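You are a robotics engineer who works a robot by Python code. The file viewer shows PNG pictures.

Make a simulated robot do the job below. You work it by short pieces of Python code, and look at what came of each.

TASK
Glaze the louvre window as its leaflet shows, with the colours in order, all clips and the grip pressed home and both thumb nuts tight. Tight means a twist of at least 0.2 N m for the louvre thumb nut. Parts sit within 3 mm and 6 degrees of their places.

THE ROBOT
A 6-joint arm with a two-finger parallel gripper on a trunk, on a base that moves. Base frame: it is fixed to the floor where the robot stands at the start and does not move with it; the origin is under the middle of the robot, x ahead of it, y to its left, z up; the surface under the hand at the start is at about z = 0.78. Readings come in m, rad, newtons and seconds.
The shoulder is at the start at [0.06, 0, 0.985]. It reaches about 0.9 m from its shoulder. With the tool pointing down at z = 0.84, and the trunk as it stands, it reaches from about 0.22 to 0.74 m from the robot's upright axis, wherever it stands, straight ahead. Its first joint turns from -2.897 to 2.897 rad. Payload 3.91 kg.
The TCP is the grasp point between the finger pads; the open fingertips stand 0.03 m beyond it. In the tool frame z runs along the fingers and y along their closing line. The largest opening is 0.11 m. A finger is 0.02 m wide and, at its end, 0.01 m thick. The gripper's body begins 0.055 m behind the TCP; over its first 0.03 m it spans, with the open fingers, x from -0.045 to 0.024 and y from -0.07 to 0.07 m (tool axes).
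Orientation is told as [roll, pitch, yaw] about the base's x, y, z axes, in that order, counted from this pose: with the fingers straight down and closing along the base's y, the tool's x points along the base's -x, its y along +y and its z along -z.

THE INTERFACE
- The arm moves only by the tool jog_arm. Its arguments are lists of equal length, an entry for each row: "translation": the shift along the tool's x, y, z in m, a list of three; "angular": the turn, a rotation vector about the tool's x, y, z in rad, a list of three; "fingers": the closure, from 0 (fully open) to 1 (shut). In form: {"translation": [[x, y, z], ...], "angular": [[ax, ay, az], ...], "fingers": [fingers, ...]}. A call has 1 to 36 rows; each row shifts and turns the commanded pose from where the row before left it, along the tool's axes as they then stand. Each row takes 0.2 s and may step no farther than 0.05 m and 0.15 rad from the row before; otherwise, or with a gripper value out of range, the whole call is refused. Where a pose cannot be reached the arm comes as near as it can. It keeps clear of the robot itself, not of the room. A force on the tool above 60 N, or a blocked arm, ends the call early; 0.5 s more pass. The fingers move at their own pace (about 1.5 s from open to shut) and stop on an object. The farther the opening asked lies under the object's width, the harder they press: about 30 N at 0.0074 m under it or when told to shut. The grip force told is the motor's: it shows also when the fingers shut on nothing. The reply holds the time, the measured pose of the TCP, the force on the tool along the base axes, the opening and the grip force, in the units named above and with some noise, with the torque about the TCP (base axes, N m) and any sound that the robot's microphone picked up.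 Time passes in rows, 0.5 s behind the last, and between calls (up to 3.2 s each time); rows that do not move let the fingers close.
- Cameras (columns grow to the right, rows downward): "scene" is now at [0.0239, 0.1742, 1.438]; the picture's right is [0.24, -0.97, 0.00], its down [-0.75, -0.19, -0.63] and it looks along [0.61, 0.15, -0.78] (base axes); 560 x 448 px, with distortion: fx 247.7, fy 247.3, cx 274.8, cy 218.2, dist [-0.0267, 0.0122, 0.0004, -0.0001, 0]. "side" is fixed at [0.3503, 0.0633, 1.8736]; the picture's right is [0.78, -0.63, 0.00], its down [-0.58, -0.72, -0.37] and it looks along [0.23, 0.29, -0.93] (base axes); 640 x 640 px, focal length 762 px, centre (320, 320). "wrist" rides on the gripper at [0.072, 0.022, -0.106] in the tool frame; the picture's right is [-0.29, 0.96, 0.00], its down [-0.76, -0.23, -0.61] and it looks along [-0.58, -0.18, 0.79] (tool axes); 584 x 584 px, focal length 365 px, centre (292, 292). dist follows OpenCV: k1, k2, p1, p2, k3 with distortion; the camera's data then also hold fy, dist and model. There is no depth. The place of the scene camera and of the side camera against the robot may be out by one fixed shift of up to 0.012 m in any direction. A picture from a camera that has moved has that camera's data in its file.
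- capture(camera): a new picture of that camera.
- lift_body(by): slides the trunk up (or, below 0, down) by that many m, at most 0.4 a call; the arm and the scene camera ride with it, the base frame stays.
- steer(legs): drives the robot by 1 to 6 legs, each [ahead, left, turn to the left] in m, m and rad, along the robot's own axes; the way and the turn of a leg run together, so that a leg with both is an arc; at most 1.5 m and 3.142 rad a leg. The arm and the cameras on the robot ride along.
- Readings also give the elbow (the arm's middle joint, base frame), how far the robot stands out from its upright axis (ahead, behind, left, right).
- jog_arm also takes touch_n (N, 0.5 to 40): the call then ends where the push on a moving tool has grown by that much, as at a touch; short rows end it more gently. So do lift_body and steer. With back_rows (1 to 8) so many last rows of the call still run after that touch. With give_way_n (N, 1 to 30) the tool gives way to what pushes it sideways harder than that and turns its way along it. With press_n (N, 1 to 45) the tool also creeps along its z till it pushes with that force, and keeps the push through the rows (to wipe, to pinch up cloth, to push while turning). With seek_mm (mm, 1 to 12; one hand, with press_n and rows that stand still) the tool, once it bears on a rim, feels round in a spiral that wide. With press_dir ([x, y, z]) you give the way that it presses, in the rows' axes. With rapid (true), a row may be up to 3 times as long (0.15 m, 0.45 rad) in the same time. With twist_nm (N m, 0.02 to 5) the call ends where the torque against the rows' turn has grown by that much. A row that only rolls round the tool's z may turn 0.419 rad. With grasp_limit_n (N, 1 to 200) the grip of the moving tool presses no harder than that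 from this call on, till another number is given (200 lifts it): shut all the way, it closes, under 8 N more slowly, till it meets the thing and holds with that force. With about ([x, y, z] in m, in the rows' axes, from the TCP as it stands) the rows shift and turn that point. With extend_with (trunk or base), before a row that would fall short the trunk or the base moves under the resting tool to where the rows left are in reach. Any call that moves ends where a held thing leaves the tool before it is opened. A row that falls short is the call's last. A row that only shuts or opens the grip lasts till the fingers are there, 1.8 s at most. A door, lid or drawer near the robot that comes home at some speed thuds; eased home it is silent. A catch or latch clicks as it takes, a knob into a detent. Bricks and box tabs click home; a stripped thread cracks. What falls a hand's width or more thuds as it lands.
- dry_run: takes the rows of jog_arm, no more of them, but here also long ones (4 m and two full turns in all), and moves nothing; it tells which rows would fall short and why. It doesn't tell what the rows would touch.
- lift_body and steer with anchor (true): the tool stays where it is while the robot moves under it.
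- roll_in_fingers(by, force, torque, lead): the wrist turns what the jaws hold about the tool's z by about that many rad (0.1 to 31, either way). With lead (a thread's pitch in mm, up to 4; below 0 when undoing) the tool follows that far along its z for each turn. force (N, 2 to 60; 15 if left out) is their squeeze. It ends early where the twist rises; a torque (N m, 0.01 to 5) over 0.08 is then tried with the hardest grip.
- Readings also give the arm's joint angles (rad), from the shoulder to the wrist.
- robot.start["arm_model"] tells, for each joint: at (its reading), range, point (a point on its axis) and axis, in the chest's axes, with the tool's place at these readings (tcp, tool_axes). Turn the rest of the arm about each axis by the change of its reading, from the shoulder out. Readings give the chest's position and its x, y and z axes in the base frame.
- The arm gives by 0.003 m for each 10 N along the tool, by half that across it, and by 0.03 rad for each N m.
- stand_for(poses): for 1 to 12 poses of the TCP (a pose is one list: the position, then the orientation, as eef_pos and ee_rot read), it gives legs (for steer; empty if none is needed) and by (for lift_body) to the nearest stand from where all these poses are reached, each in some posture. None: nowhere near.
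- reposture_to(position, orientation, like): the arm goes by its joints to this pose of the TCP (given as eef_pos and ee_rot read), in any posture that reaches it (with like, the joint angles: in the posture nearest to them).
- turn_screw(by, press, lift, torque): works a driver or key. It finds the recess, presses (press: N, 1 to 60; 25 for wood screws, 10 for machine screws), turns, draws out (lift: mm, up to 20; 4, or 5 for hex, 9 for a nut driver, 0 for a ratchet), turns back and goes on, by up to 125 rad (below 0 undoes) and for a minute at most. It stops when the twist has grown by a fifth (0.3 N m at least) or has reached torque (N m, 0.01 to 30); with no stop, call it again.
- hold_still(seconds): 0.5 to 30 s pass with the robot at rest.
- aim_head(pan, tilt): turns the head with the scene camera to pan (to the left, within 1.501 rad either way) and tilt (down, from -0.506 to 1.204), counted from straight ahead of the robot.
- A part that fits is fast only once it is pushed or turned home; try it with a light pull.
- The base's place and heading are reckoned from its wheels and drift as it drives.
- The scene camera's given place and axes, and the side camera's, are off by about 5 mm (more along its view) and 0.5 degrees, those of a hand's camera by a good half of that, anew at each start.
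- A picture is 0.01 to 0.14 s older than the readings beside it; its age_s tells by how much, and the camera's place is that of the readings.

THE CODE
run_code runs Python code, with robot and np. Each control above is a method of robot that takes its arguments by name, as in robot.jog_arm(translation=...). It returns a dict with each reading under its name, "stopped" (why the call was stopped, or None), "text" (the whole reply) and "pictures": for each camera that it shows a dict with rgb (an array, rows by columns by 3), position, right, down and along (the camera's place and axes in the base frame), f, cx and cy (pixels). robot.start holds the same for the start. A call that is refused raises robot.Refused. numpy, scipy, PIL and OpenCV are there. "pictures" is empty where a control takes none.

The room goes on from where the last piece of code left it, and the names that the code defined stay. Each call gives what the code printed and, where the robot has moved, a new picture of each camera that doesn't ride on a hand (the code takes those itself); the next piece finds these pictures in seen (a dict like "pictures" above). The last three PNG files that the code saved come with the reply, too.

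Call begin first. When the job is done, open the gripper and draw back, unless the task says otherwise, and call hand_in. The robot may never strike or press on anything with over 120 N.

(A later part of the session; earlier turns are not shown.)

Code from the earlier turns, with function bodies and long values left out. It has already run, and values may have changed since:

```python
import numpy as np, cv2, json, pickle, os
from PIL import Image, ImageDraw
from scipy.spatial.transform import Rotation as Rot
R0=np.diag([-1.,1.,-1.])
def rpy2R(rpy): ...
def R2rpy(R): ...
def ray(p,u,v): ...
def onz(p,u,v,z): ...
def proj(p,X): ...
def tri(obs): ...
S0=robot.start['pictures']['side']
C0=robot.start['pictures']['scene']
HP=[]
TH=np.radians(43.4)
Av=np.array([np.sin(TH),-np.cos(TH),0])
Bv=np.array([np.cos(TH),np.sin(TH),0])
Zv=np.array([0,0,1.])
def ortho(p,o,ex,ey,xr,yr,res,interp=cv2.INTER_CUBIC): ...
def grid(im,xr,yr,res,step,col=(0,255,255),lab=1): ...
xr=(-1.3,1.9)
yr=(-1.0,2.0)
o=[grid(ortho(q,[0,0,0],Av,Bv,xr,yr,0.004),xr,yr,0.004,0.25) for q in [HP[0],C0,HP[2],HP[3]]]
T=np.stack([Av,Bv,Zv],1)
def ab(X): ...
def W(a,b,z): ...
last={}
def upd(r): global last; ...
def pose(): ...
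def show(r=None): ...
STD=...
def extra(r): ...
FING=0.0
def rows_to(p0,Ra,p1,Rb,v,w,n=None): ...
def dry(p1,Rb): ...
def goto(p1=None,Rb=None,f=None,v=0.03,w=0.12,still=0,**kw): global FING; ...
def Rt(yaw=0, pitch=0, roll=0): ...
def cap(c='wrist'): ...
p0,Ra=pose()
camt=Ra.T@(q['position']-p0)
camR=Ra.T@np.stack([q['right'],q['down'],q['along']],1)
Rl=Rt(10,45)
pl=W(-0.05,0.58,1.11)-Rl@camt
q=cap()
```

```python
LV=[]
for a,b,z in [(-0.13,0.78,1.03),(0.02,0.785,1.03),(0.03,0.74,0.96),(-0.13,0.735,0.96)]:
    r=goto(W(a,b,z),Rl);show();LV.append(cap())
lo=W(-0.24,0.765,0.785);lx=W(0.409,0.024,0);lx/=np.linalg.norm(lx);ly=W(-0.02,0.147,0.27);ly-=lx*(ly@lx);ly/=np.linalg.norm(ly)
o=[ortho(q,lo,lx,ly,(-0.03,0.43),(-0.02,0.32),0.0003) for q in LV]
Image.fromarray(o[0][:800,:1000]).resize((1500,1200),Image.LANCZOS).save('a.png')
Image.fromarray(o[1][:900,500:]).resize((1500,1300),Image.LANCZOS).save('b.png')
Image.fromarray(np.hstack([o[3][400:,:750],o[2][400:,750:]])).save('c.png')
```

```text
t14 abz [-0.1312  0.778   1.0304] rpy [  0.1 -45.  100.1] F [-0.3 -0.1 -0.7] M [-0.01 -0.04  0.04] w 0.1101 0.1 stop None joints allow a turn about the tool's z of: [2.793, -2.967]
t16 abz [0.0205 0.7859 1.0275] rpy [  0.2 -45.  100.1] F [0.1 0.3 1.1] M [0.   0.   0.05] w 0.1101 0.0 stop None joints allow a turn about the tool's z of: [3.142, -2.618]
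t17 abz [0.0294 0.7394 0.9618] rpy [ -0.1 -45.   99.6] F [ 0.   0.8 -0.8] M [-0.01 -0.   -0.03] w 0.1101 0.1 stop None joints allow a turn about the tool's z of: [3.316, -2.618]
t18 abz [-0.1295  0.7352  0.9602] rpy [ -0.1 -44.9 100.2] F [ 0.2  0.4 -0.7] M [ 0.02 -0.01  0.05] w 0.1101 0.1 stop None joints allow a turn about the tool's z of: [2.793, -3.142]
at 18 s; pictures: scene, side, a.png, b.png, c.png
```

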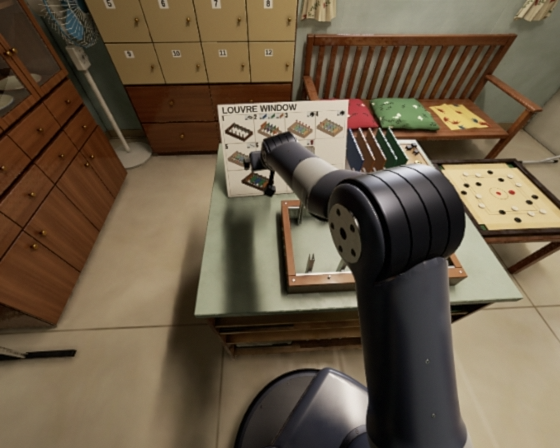

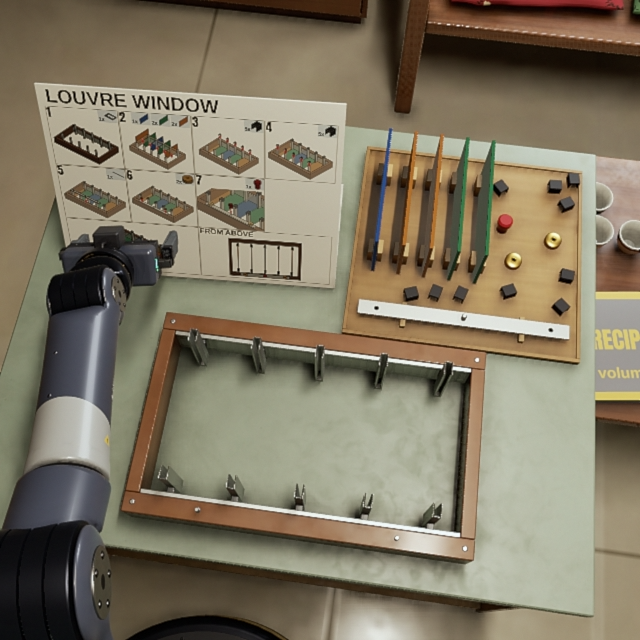

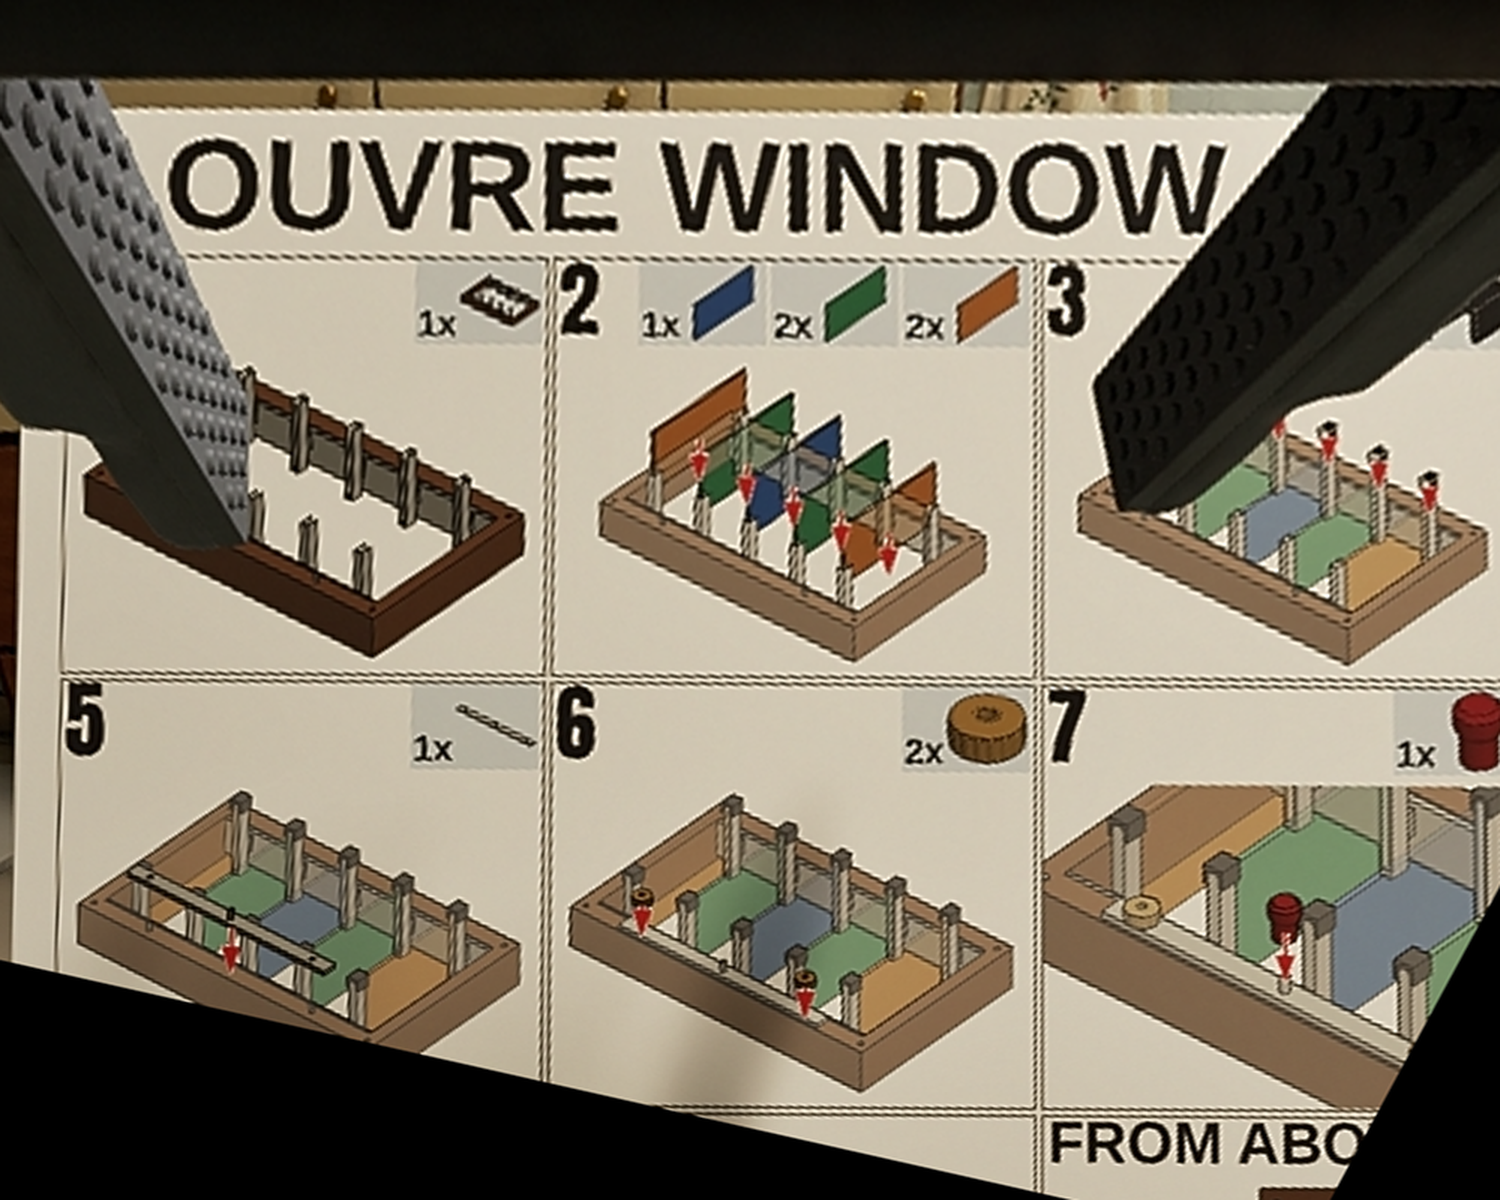

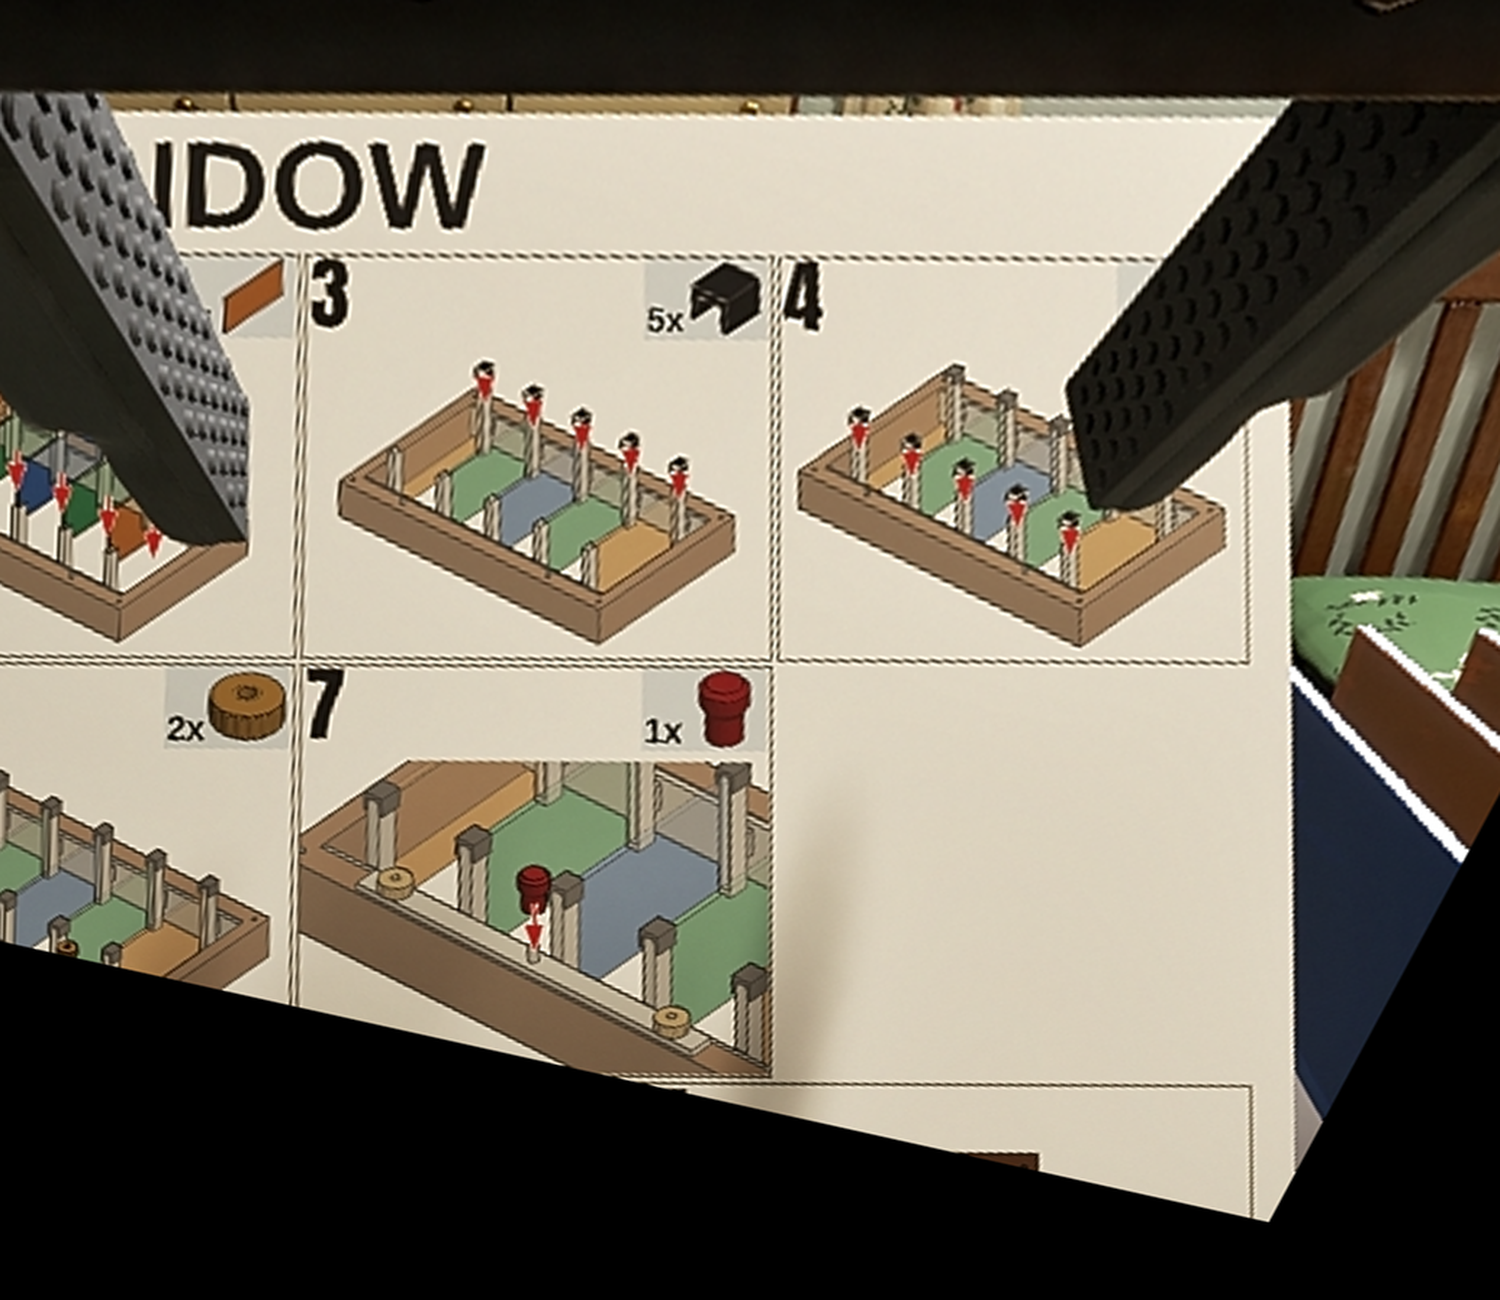

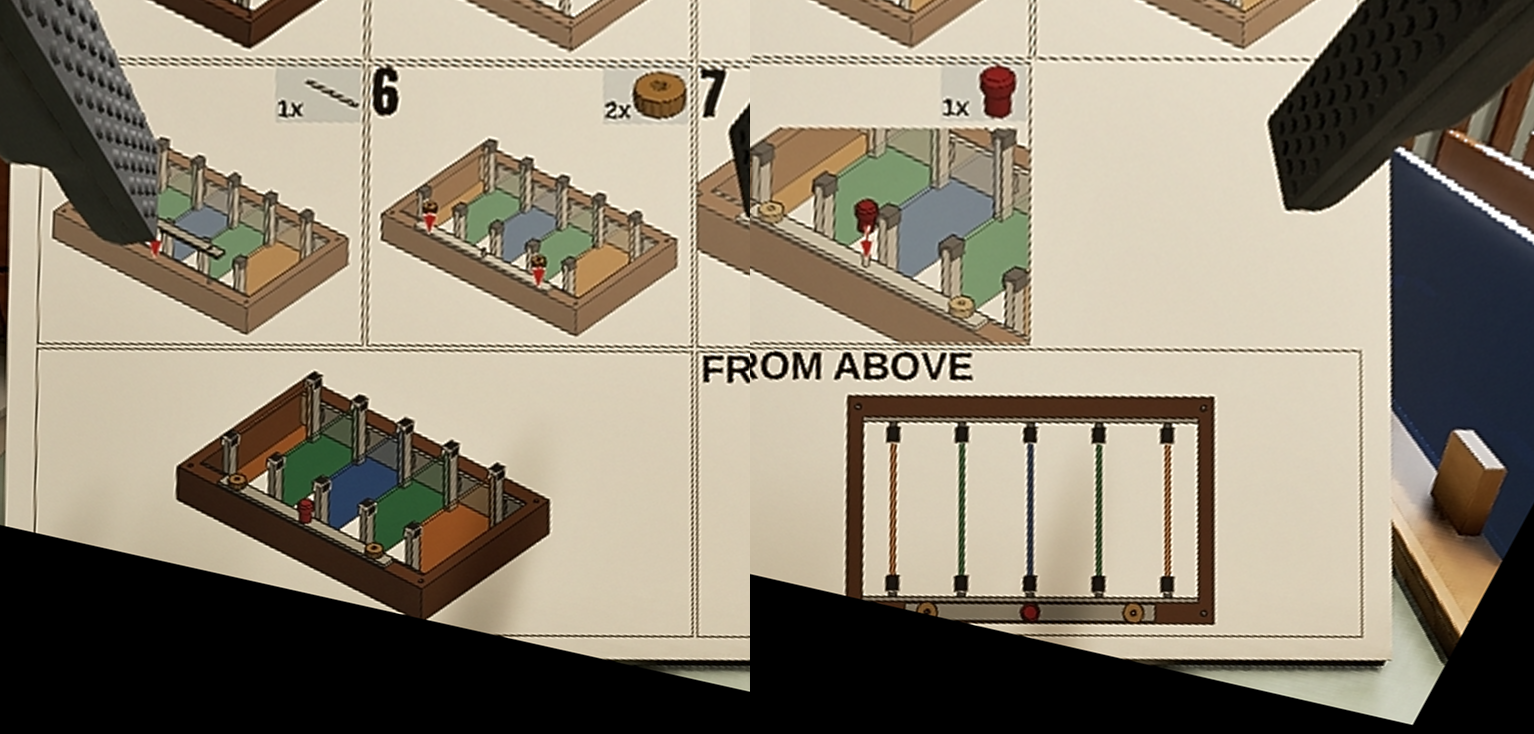

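```python
r=goto(W(-0.05,0.55,1.12),Rt(10,20));show()
r=goto(np.array([0.40,0.0,1.15]),R0);show()
def base(): return np.array(last['robot x, y, heading'])
def drive(a,b,hd,**kw):
    # go straight to (a,b) and turn to heading hd (deg, from +b, left positive)
    x,y,h=base();tg=W(a,b,0)[:2];d=tg-[x,y]
    dl=[np.cos(h)*d[0]+np.sin(h)*d[1],-np.sin(h)*d[0]+np.cos(h)*d[1]]
    dh=(TH+np.radians(hd)-h+np.pi)%(2*np.pi)-np.pi
    legs=[]
    if np.hypot(*dl)>0.002: legs.append([float(dl[0]),float(dl[1]),0.])
    if abs(dh)>0.004: legs.append([0.,0.,float(dh)])
    r=upd(robot.steer(legs=legs,**kw));x,y,h=base()
    print('base',ab([x,y,0])[:2],np.degrees(h-TH).round(1),'out',r['stands out'],r['stopped'],extra(r));return r
r=drive(0.45,0.0,0)
ims=[];HP2=[]
for pan,tilt in [(0.0,1.0),(-0.8,0.9)]:
    upd(robot.aim_head(pan=pan,tilt=tilt));q=cap('scene');HP2.append(q);ims.append(q['rgb'])
Image.fromarray(np.hstack(ims)).resize((1680,672),Image.LANCZOS).save('a.png')
for n,(u,v,z) in dict(benchleg=(402,110,0),lockerR=(366,20,0),lockerL=(160,3,0)).items(): print(n,ab(onz(S0,u,v,z)))
```

```text
t20 abz [-0.0499  0.5494  1.1197] rpy [  0.3 -20.2 100.2] F [ 0.  -0.1  0.2] M [-0.01 -0.01  0.  ] w 0.1101 0.0 stop None joints allow a turn about the tool's z of: [2.967, -2.967]
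t24 abz [0.2737 0.2917 1.1518] rpy [-0.4 -0.1 46.5] F [-0.7  0.1  0.4] M [-0.01  0.02 -0.04] w 0.1101 0.1 stop None joints allow a turn about the tool's z of: [2.967, -2.967]
base [ 0.4373 -0.0029] -0.9 out [0.444, 0.296, 0.296, 0.296] None 
benchleg [ 0.2463  1.7418 -0.    ]
lockerR [0.102  2.0681 0.    ]
lockerL [-0.5545  2.0493 -0.    ]
at 32 s; pictures: scene, side, a.png
```

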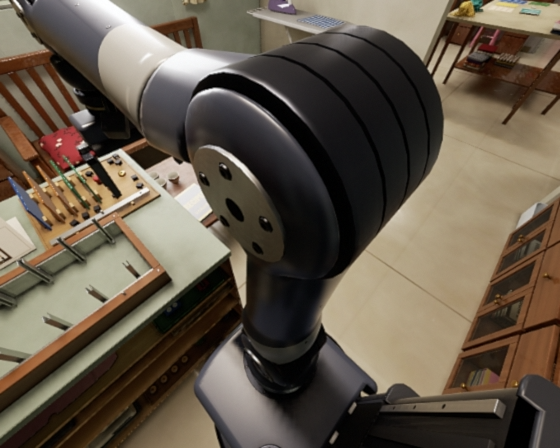

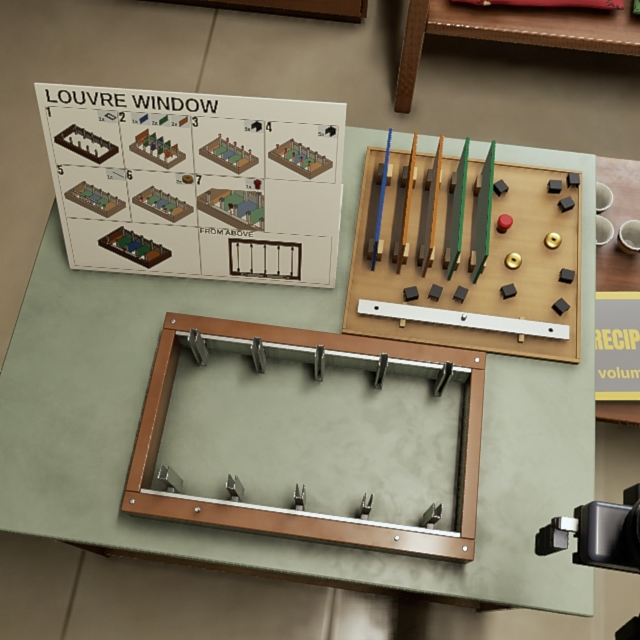

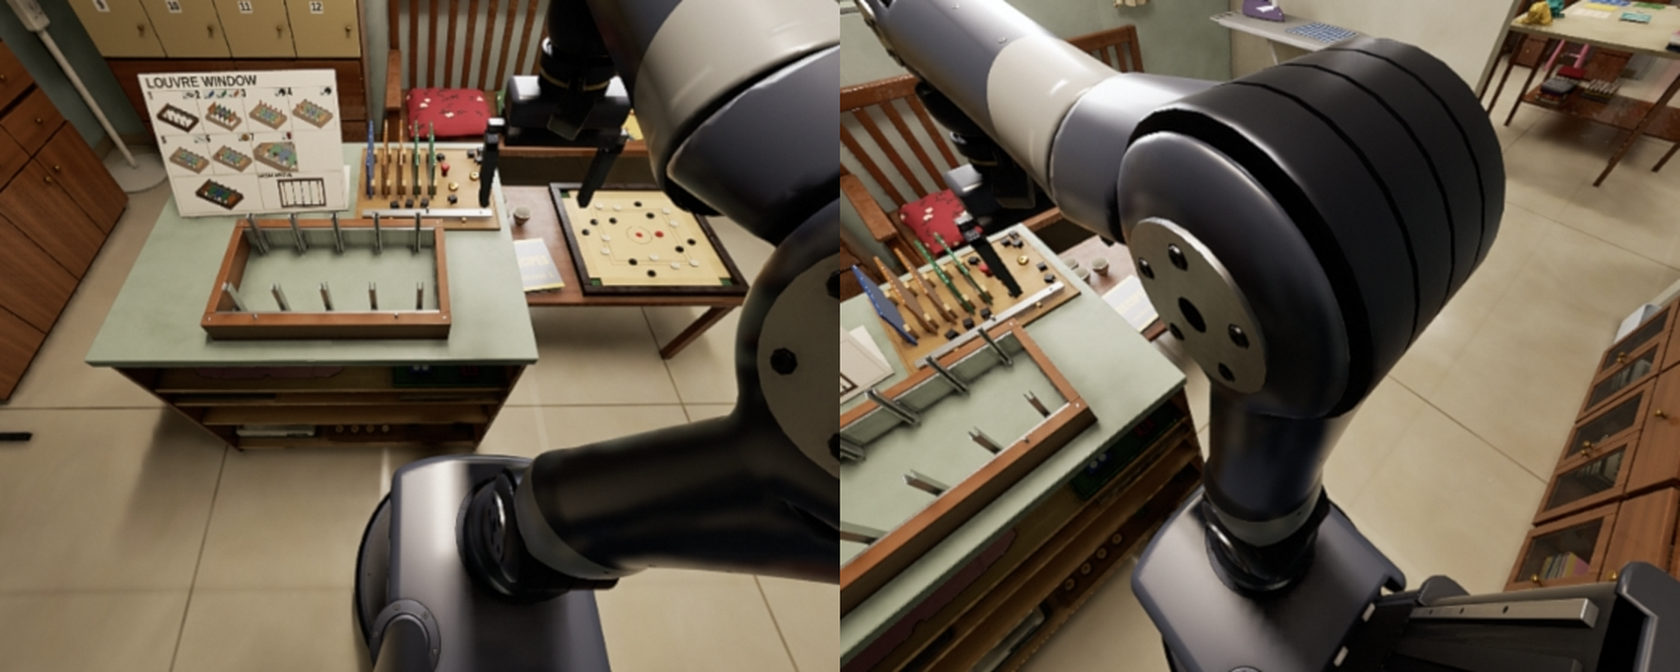

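```python
q=HP2[0]
def P2(u,v): return u/1.5,v/1.5
for n,(u,v,z) in dict(tabNR=(537,358,.78),tabNL=(87,359,.78),legR=(478,446,0),legL=(237,449,0),cofleg=(665,358,0),frNR=(449,324,.83),frNL=(201,324,.83)).items(): print(n,ab(onz(q,*P2(u,v),z)))
X,e=tri([(q,*P2(745,299)),(robot.start['pictures']['scene'],0,0)][:1]+[(seen['scene'],0,0)][:0]+[(HP[2],0,0)][:0]+[(q,*P2(745,299))][:0]+[(S0,0,0)][:0]+[(C0,433,160)])
print(ab(X),e)
for z in (0.35,0.4,0.45,0.5):
    print(z,ab(onz(q,*P2(560,303),z)),ab(onz(S0,620,421,z)), ab(onz(q,*P2(563,284),z)))
Image.fromarray(q['rgb'][100:260,300:520]).resize((1320,960),Image.LANCZOS).save('a.png')
```

```text
tabNR [0.5394 0.3565 0.78  ]
tabNL [-0.3538  0.3701  0.78  ]
legR [0.544  0.3911 0.    ]
legL [-0.3709  0.395   0.    ]
cofleg [ 1.4079  0.7521 -0.    ]
frNR [0.3647 0.4072 0.83  ]
frNL [-0.1152  0.4162  0.83  ]
[1.4501 0.7638 0.4209] [array([ 0.4, -1. ]), array([0.1, 0.8])]
0.35 [0.8356 0.8026 0.35  ] [0.7509 0.7643 0.35  ] [0.8677 0.8904 0.35  ]
0.4 [0.8101 0.7663 0.4   ] [0.7326 0.749  0.4   ] [0.8408 0.85   0.4   ]
0.45 [0.7847 0.7299 0.45  ] [0.7144 0.7337 0.45  ] [0.8138 0.8095 0.45  ]
0.5 [0.7592 0.6936 0.5   ] [0.6961 0.7184 0.5   ] [0.7869 0.7691 0.5   ]
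at 32 s; pictures: a.png
```

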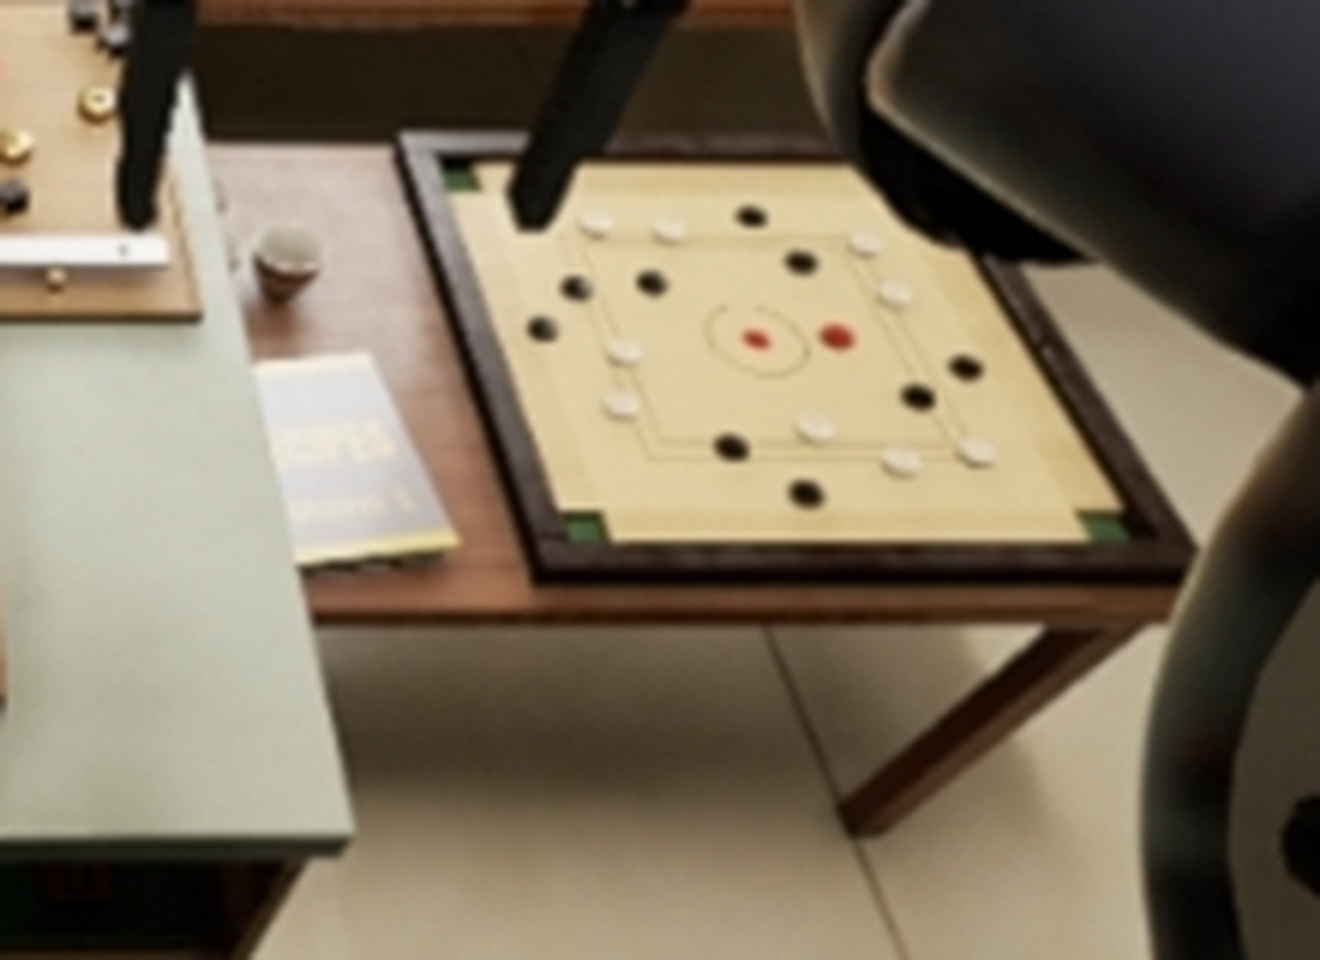

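```python
r=drive(0.28,0.055,0)
upd(robot.aim_head(pan=0,tilt=0.95))
r=goto(W(0.14,0.55,1.03),Rt(0,0));show()
for i in range(4):
    upd(robot.hold_still(seconds=0.5));q=cap();p0,Ra=pose()
    print(last['eef_pos'],last['ee_rot'],q['position'],q['along'],Ra.T@(q['position']-p0),last['joint angles'])
Image.fromarray(q['rgb'][::-1,::-1]).resize((1168,1168),Image.LANCZOS).save('a.png')
```

```text
base [0.2842 0.0534] 0.2 out [0.444, 0.296, 0.296, 0.296] None 
t38 abz [0.1394 0.5489 1.0314] rpy [-0.1  0.2 90.3] F [-0.4 -0.   0.3] M [-0.06 -0.03 -0.01] w 0.1101 0.1 stop None joints allow a turn about the tool's z of: [2.618, -3.316]
[0.4944, 0.276, 1.0316] [-0.002, 0.003, 0.763] [0.4272 0.2418 1.1387] [ 0.5392  0.2757 -0.7958] [ 0.0725  0.0215 -0.1069] [-0.321, 0.457, 0.0, 1.29, 0.002, 1.396, 0.316]
[0.4944, 0.276, 1.0315] [-0.002, 0.003, 0.763] [0.4272 0.2418 1.1387] [ 0.5391  0.2756 -0.7958] [ 0.0725  0.0215 -0.107 ] [-0.321, 0.457, 0.0, 1.29, 0.002, 1.396, 0.316]
[0.4944, 0.276, 1.0315] [-0.002, 0.003, 0.763] [0.4272 0.2418 1.1387] [ 0.5391  0.2756 -0.7958] [ 0.0725  0.0215 -0.107 ] [-0.321, 0.457, 0.0, 1.29, 0.002, 1.396, 0.316]
[0.4944, 0.276, 1.0315] [-0.002, 0.003, 0.763] [0.4272 0.2418 1.1387] [ 0.5391  0.2756 -0.7958] [ 0.0725  0.0215 -0.107 ] [-0.321, 0.457, 0.0, 1.29, 0.002, 1.396, 0.316]
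at 40 s; pictures: scene, side, a.png
```

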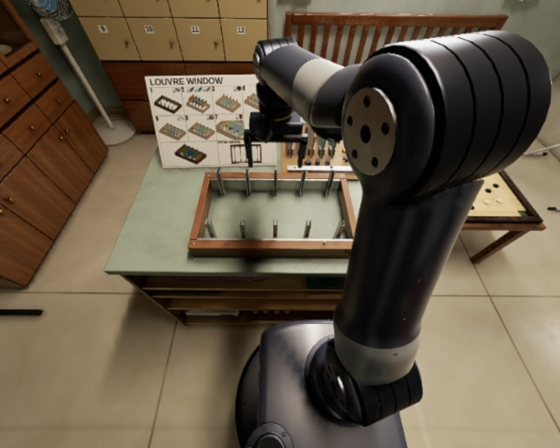

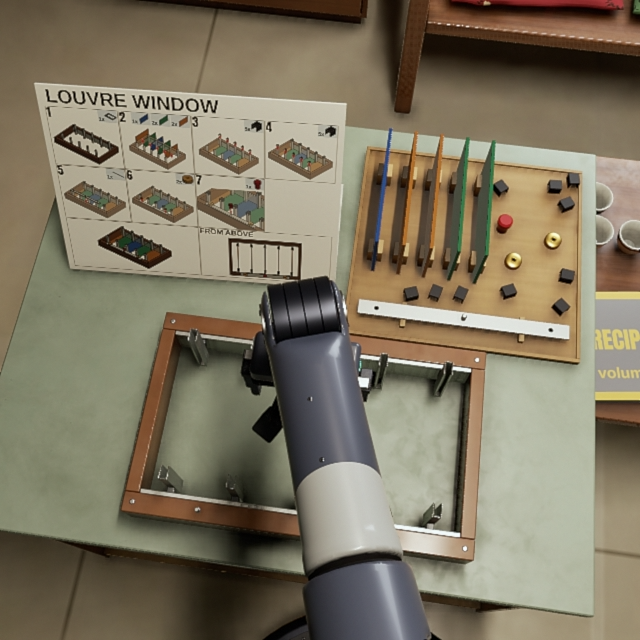

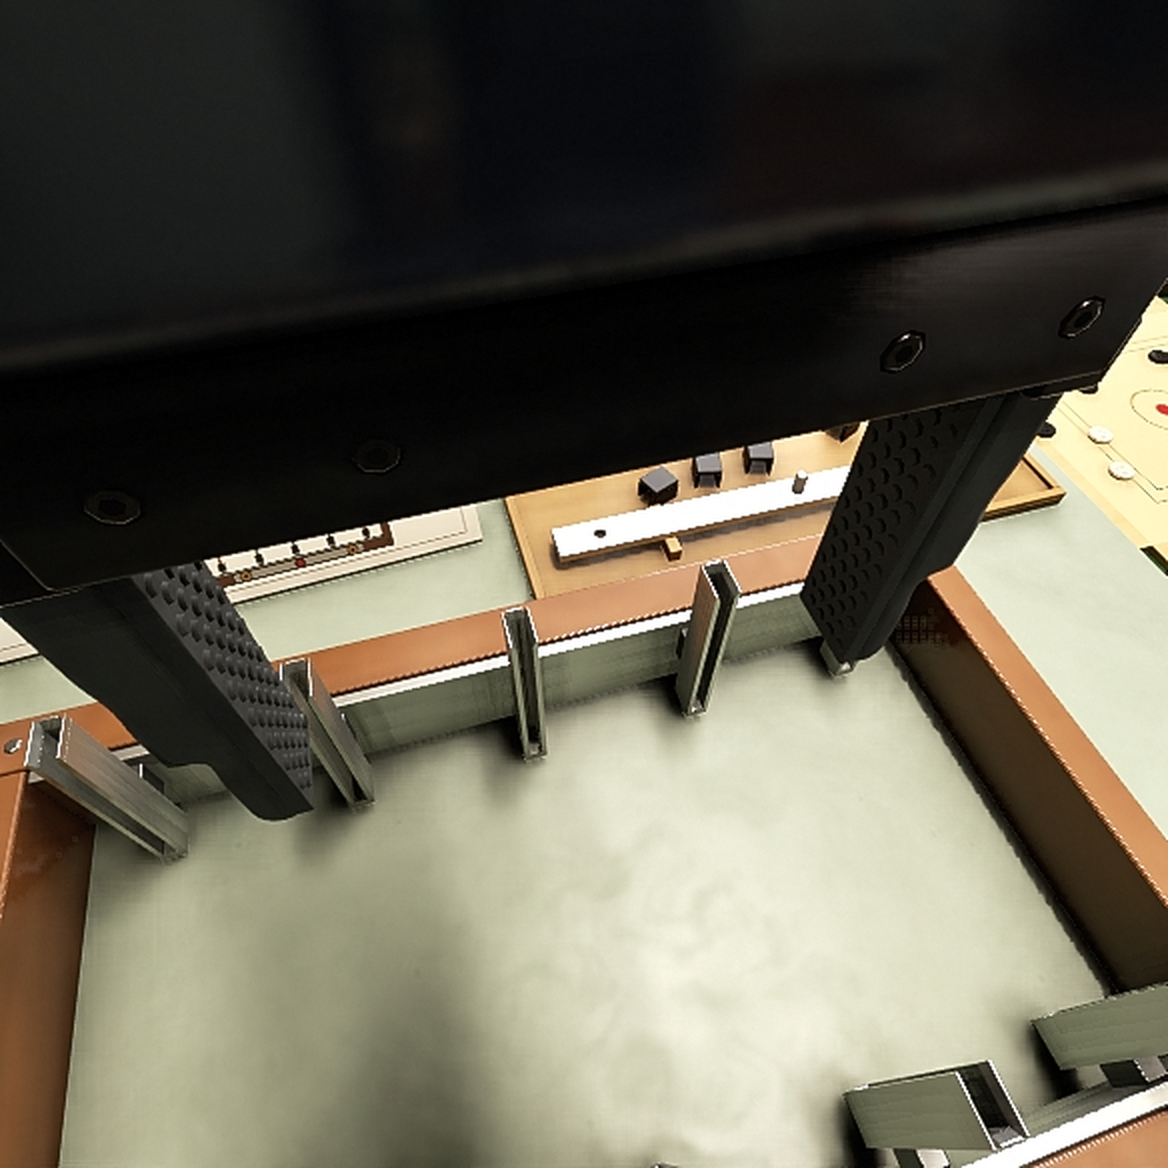

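```python
V=[]
def view(a,b,z,yaw=0,pitch=0,roll=0,store=V):
    r=goto(W(a,b,z),Rt(yaw,pitch,roll),still=1)
    q=cap();q['joints']=r['joint angles'];q['chest']=r['chest position'];store.append(q)
    p0,Ra=pose()
    print(len(store)-1,ab(p0),'cam',Ra.T@(q['position']-p0),Rot.from_matrix(camR.T@Ra.T@np.stack([q['right'],q['down'],q['along']],1)).as_rotvec()*1000,r['stopped'],r['chest position'][2])
    return q
for v in [(0.34,0.66,0.96,0,0),(0.33,0.66,0.98,60,0),(0.30,0.66,0.96,120,0),(0.33,0.68,0.97,-60,0),(0.33,0.70,0.97,-120,0),(0.33,0.66,0.98,0,20),(0.33,0.66,0.98,0,-20),
          (0.32,0.43,0.96,0,0),(0.30,0.43,0.96,70,0),(0.30,0.43,0.96,140,0),(0.32,0.43,0.96,-70,0),(0.32,0.45,0.96,0,-20),
          (-0.04,0.43,0.96,0,0),(-0.04,0.43,0.96,90,0),(-0.04,0.43,0.96,160,0),(-0.04,0.43,0.96,-70,0),(-0.04,0.64,0.96,0,0),(-0.04,0.64,0.96,70,0),(0.14,0.63,0.94,0,0),(0.14,0.45,0.94,160,0)]:
    view(*v)
def sheet(qs,n=4,s=400,crop=None):
    ims=[cv2.resize(q['rgb'][:400][::-1,::-1],(s,int(s*400/584)),interpolation=cv2.INTER_AREA) for q in qs]
    while len(ims)%n: ims.append(ims[0]*0)
    return np.vstack([np.hstack(ims[i:i+n]) for i in range(0,len(ims),n)])
Image.fromarray(sheet(V)).save('a.png')
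```

```text
0 [0.3401 0.6606 0.9578] cam [ 0.073   0.0223 -0.1071] [3.2422 1.3826 1.5868] None 0.9848
1 [0.3298 0.6618 0.9812] cam [ 0.0716  0.0234 -0.1066] [ 0.8268 -2.4807  2.4964] None 0.9848
2 [0.2991 0.659  0.9612] cam [ 0.0713  0.0242 -0.1046] [ 2.7561 -1.4367  1.0599] None 0.9848
3 [0.3056 0.6652 0.9612] cam [ 0.0725  0.0207 -0.1065] [1.9795 0.1869 2.247 ] None 0.9848
4 [0.3053 0.6652 0.9613] cam [ 0.0725  0.0207 -0.1065] [1.8417 0.5135 2.1945] None 0.9848
5 [0.3298 0.6591 0.9803] cam [ 0.0718  0.022  -0.1055] [2.5029 1.0088 1.0491] None 0.9848
6 [0.3285 0.6607 0.9815] cam [ 0.0721  0.0223 -0.1067] [ 3.2639 -0.2862  2.3783] None 0.9848
7 [0.3189 0.4294 0.96  ] cam [ 0.0725  0.0221 -0.1066] [ 2.6851 -0.5851  2.8927] None 0.9848
8 [0.3014 0.4323 0.9594] cam [ 0.0729  0.0224 -0.1063] [ 1.9952 -0.2754  2.9544] None 0.9848
9 [0.3009 0.4277 0.9602] cam [ 0.0727  0.0211 -0.1069] [ 4.644  -0.1057  1.7488] None 0.9848
10 [0.3027 0.4304 0.9597] cam [ 0.0718  0.0218 -0.1065] [-0.6956  1.1403  1.185 ] None 0.9848
11 [0.3203 0.4506 0.9601] cam [ 0.0745  0.0232 -0.1073] [0.4586 0.6509 2.4062] None 0.9848
12 [-0.0404  0.4297  0.9574] cam [ 0.0726  0.0214 -0.1049] [-0.0558 -0.8974  1.7678] None 0.9838
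13 [-0.0404  0.4296  0.9618] cam [ 0.073   0.0223 -0.1063] [ 1.048  -0.7754 -0.6893] None 0.9838
14 [-0.0395  0.4292  0.9602] cam [ 0.0732  0.0214 -0.1065] [-0.4419 -0.1105  3.2154] None 0.9838
15 [-0.0397  0.4295  0.9606] cam [ 0.0732  0.0211 -0.1063] [1.6922 0.6224 1.5531] None 0.9838
16 [-0.0418  0.4289  0.9589] cam [ 0.0731  0.022  -0.1085] [ 5.3375 -0.3454  2.774 ] None 0.9838
17 [-0.0382  0.6393  0.9605] cam [ 0.0701  0.0217 -0.1071] [2.2611 0.3409 1.7096] None 0.9838
18 [0.1384 0.6298 0.9401] cam [ 0.0713  0.022  -0.1065] [ 1.1032 -1.1586  2.1691] None 0.9855
19 [0.1388 0.4513 0.9387] cam [ 0.0716  0.0233 -0.1055] [-0.5483 -2.0811  1.5565] None 0.9855
at 98 s; pictures: scene, side, a.png
```

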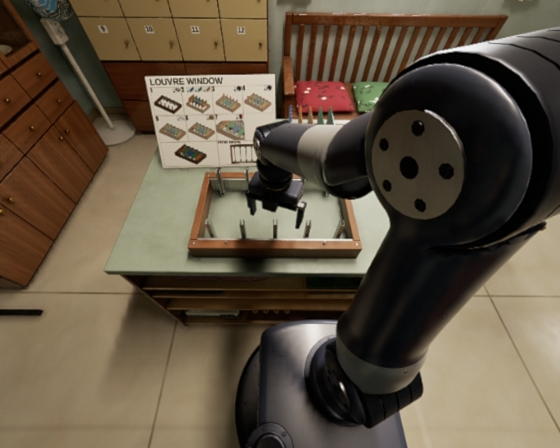

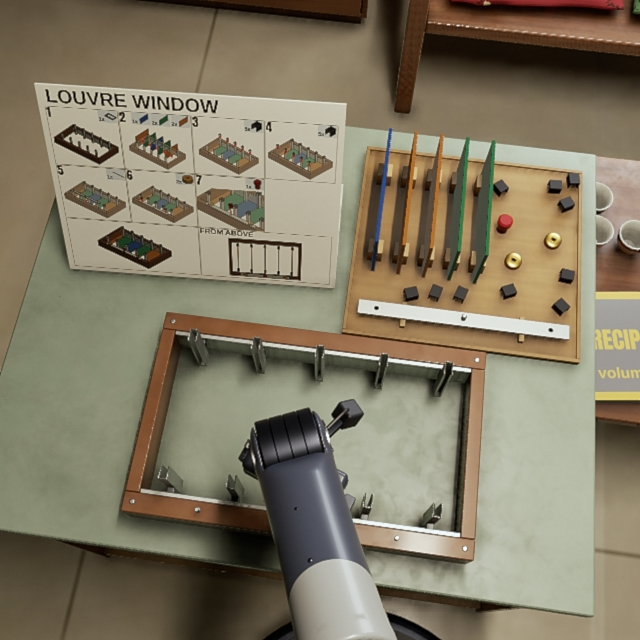

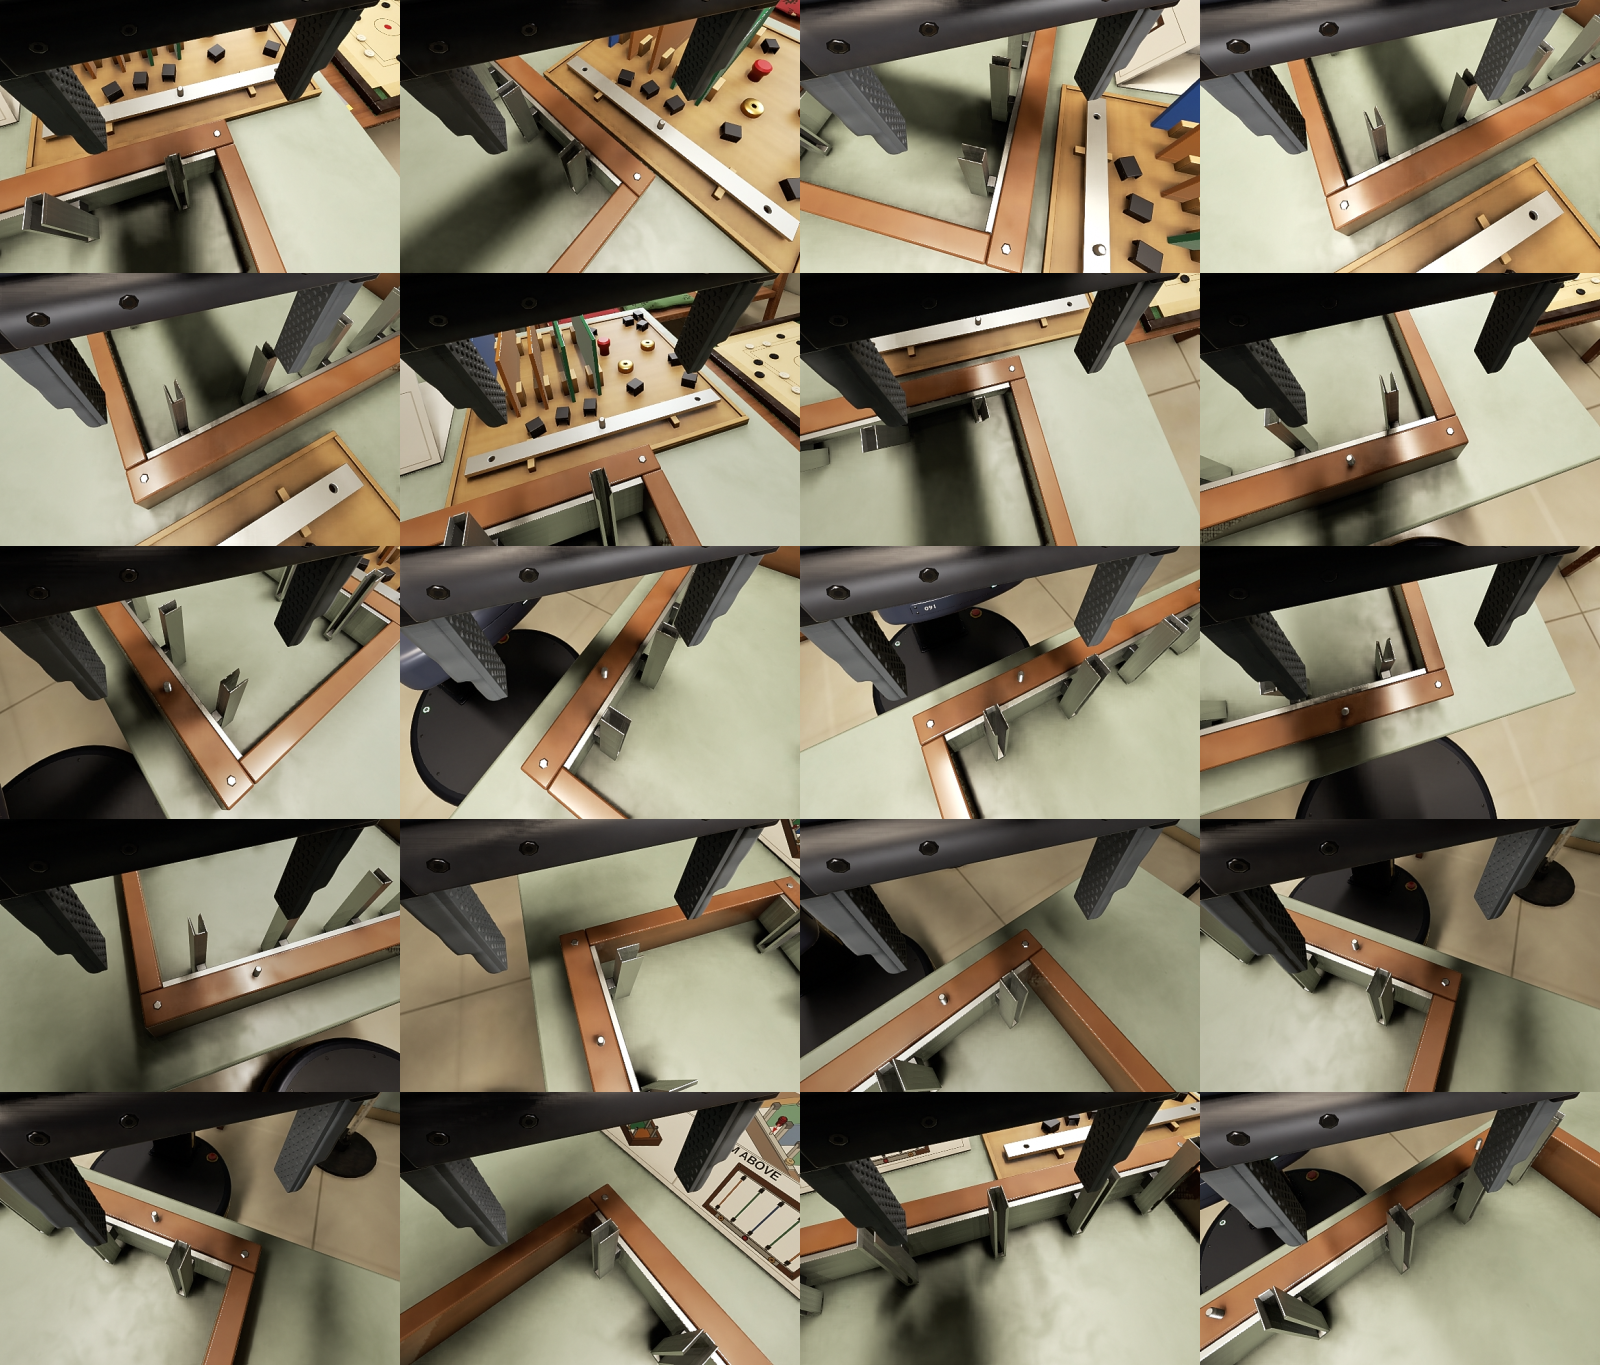

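```python
def sp(i,X,Y,n=4):
    x=X-400*(i%n);y=Y-273*(i//n);return (V[i],583-x*1.46,399-y*1.465)
init={'sFR':[sp(0,216,133),sp(1,637,176),sp(2,1005,248),sp(3,1344,204)],
'sNR':[sp(7,1450,431),sp(8,231,780),sp(9,543,763),sp(10,930,723)],
'sNL':[sp(12,157,1004),sp(13,574,942),sp(14,1024,945),sp(15,1445,982)],
'sFL':[sp(13,790,885),sp(17,604,1197)],
'tR':[sp(7,1349,460),sp(8,167,687),sp(9,604,673),sp(10,1020,677)],
'tL':[sp(12,257,971),sp(13,600,1040),sp(14,943,999),sp(15,1355,944)],
'pin':[sp(0,180,90),sp(1,660,124),sp(2,1099,249),sp(5,602,422)],
'hL':[sp(1,584,68),sp(2,1096,117),sp(3,1533,215),sp(5,492,458)],
'hR':[sp(1,767,209),sp(5,697,399),sp(6,1070,304)]}
P={}
for k,o in init.items():
    X,e=tri(o);P[k]=X;print(k,ab(X),np.abs(e).max())
def blob(q,X,kind,rad=0.008,dbg=None):
    u,v=proj(q,X)[0];dist=(X-q['position'])@q['along']
    if dist<0.03: return None
    r=int(rad/dist*q['f'])+2
    if not(r<u<584-r and r<v<360): return None
    u0,v0=int(round(u))-r,int(round(v))-r;S=4
    pt=q['rgb'][v0:v0+2*r+1,u0:u0+2*r+1]
    big=cv2.resize(pt,None,fx=S,fy=S,interpolation=cv2.INTER_CUBIC).astype(float)
    if kind=='grey':
        s=(big[...,0]-big[...,2])/(big[...,0]+15);bg=np.median(s)
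        if bg<0.3 or np.median(big[...,0])<50: return None
        m=s<bg*0.55
    else:
        g=big.mean(-1);bg=np.median(g)
        if bg<110: return None
        m=g<bg*0.55
    from scipy import ndimage as ni
    m=ni.binary_fill_holes(ni.binary_closing(m,iterations=2));l,n=ni.label(m)
    best=None
    for j in range(1,n+1):
        yy,xx=np.nonzero(l==j)
        if len(xx)<S*S*0.25*np.pi*(0.004/dist*q['f'])**2*0.6: continue
        if xx.min()<4 or yy.min()<4 or xx.max()>m.shape[1]-5 or yy.max()>m.shape[0]-5: continue
        hull=cv2.convexHull(np.stack([xx,yy],1));M=cv2.moments(hull);cx,cy=M['m10']/M['m00'],M['m01']/M['m00']
        d=np.hypot(cx-m.shape[1]/2,cy-m.shape[0]/2)
        if best is None or d<best[0]: best=(d,cx,cy,hull)
    if best is None: return None
    if dbg is not None:
        im=np.ascontiguousarray(big.clip(0,255).astype(np.uint8));cv2.polylines(im,[best[3]],True,(0,255,255),1);dbg.append(cv2.resize(im,(100,100)))
    return u0+(best[1]+0.5)/S-0.5,v0+(best[2]+0.5)/S-0.5
OBS=[];dbg=[]
for k in ['sFR','sNR','sNL','sFL','tR','tL','hL','hR']:
    for i,q in enumerate(V):
        b=blob(q,P[k],'dark' if k[0]=='h' else 'grey',0.010 if k[0]=='t' else 0.008,dbg)
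        if b: OBS.append((i,k,*b));cv2.putText(dbg[-1],'%d %s'%(i,k),(2,12),0,0.4,(0,255,0))
def tile(ims,n):
    ims=list(ims)
    while len(ims)%n: ims.append(ims[0]*0)
    return np.vstack([np.hstack(ims[i:i+n]) for i in range(0,len(ims),n)])
Image.fromarray(tile(dbg,12)).save('a.png');print(len(OBS))
```

```text
sFR [0.362  0.6777 0.8415] 4.5
sNR [0.3629 0.4161 0.8398] 1.9
sNL [-0.0803  0.4174  0.8389] 2.1
sFL [-0.0807  0.6773  0.8404] 0.9
tR [0.2726 0.4165 0.8442] 3.6
tL [0.0093 0.4169 0.8464] 1.8
pin [0.3435 0.7508 0.8175] 2.9
hL [0.2135 0.754  0.8063] 3.8
hR [0.4734 0.7527 0.8066] 1.5
37
at 98 s; pictures: a.png
```

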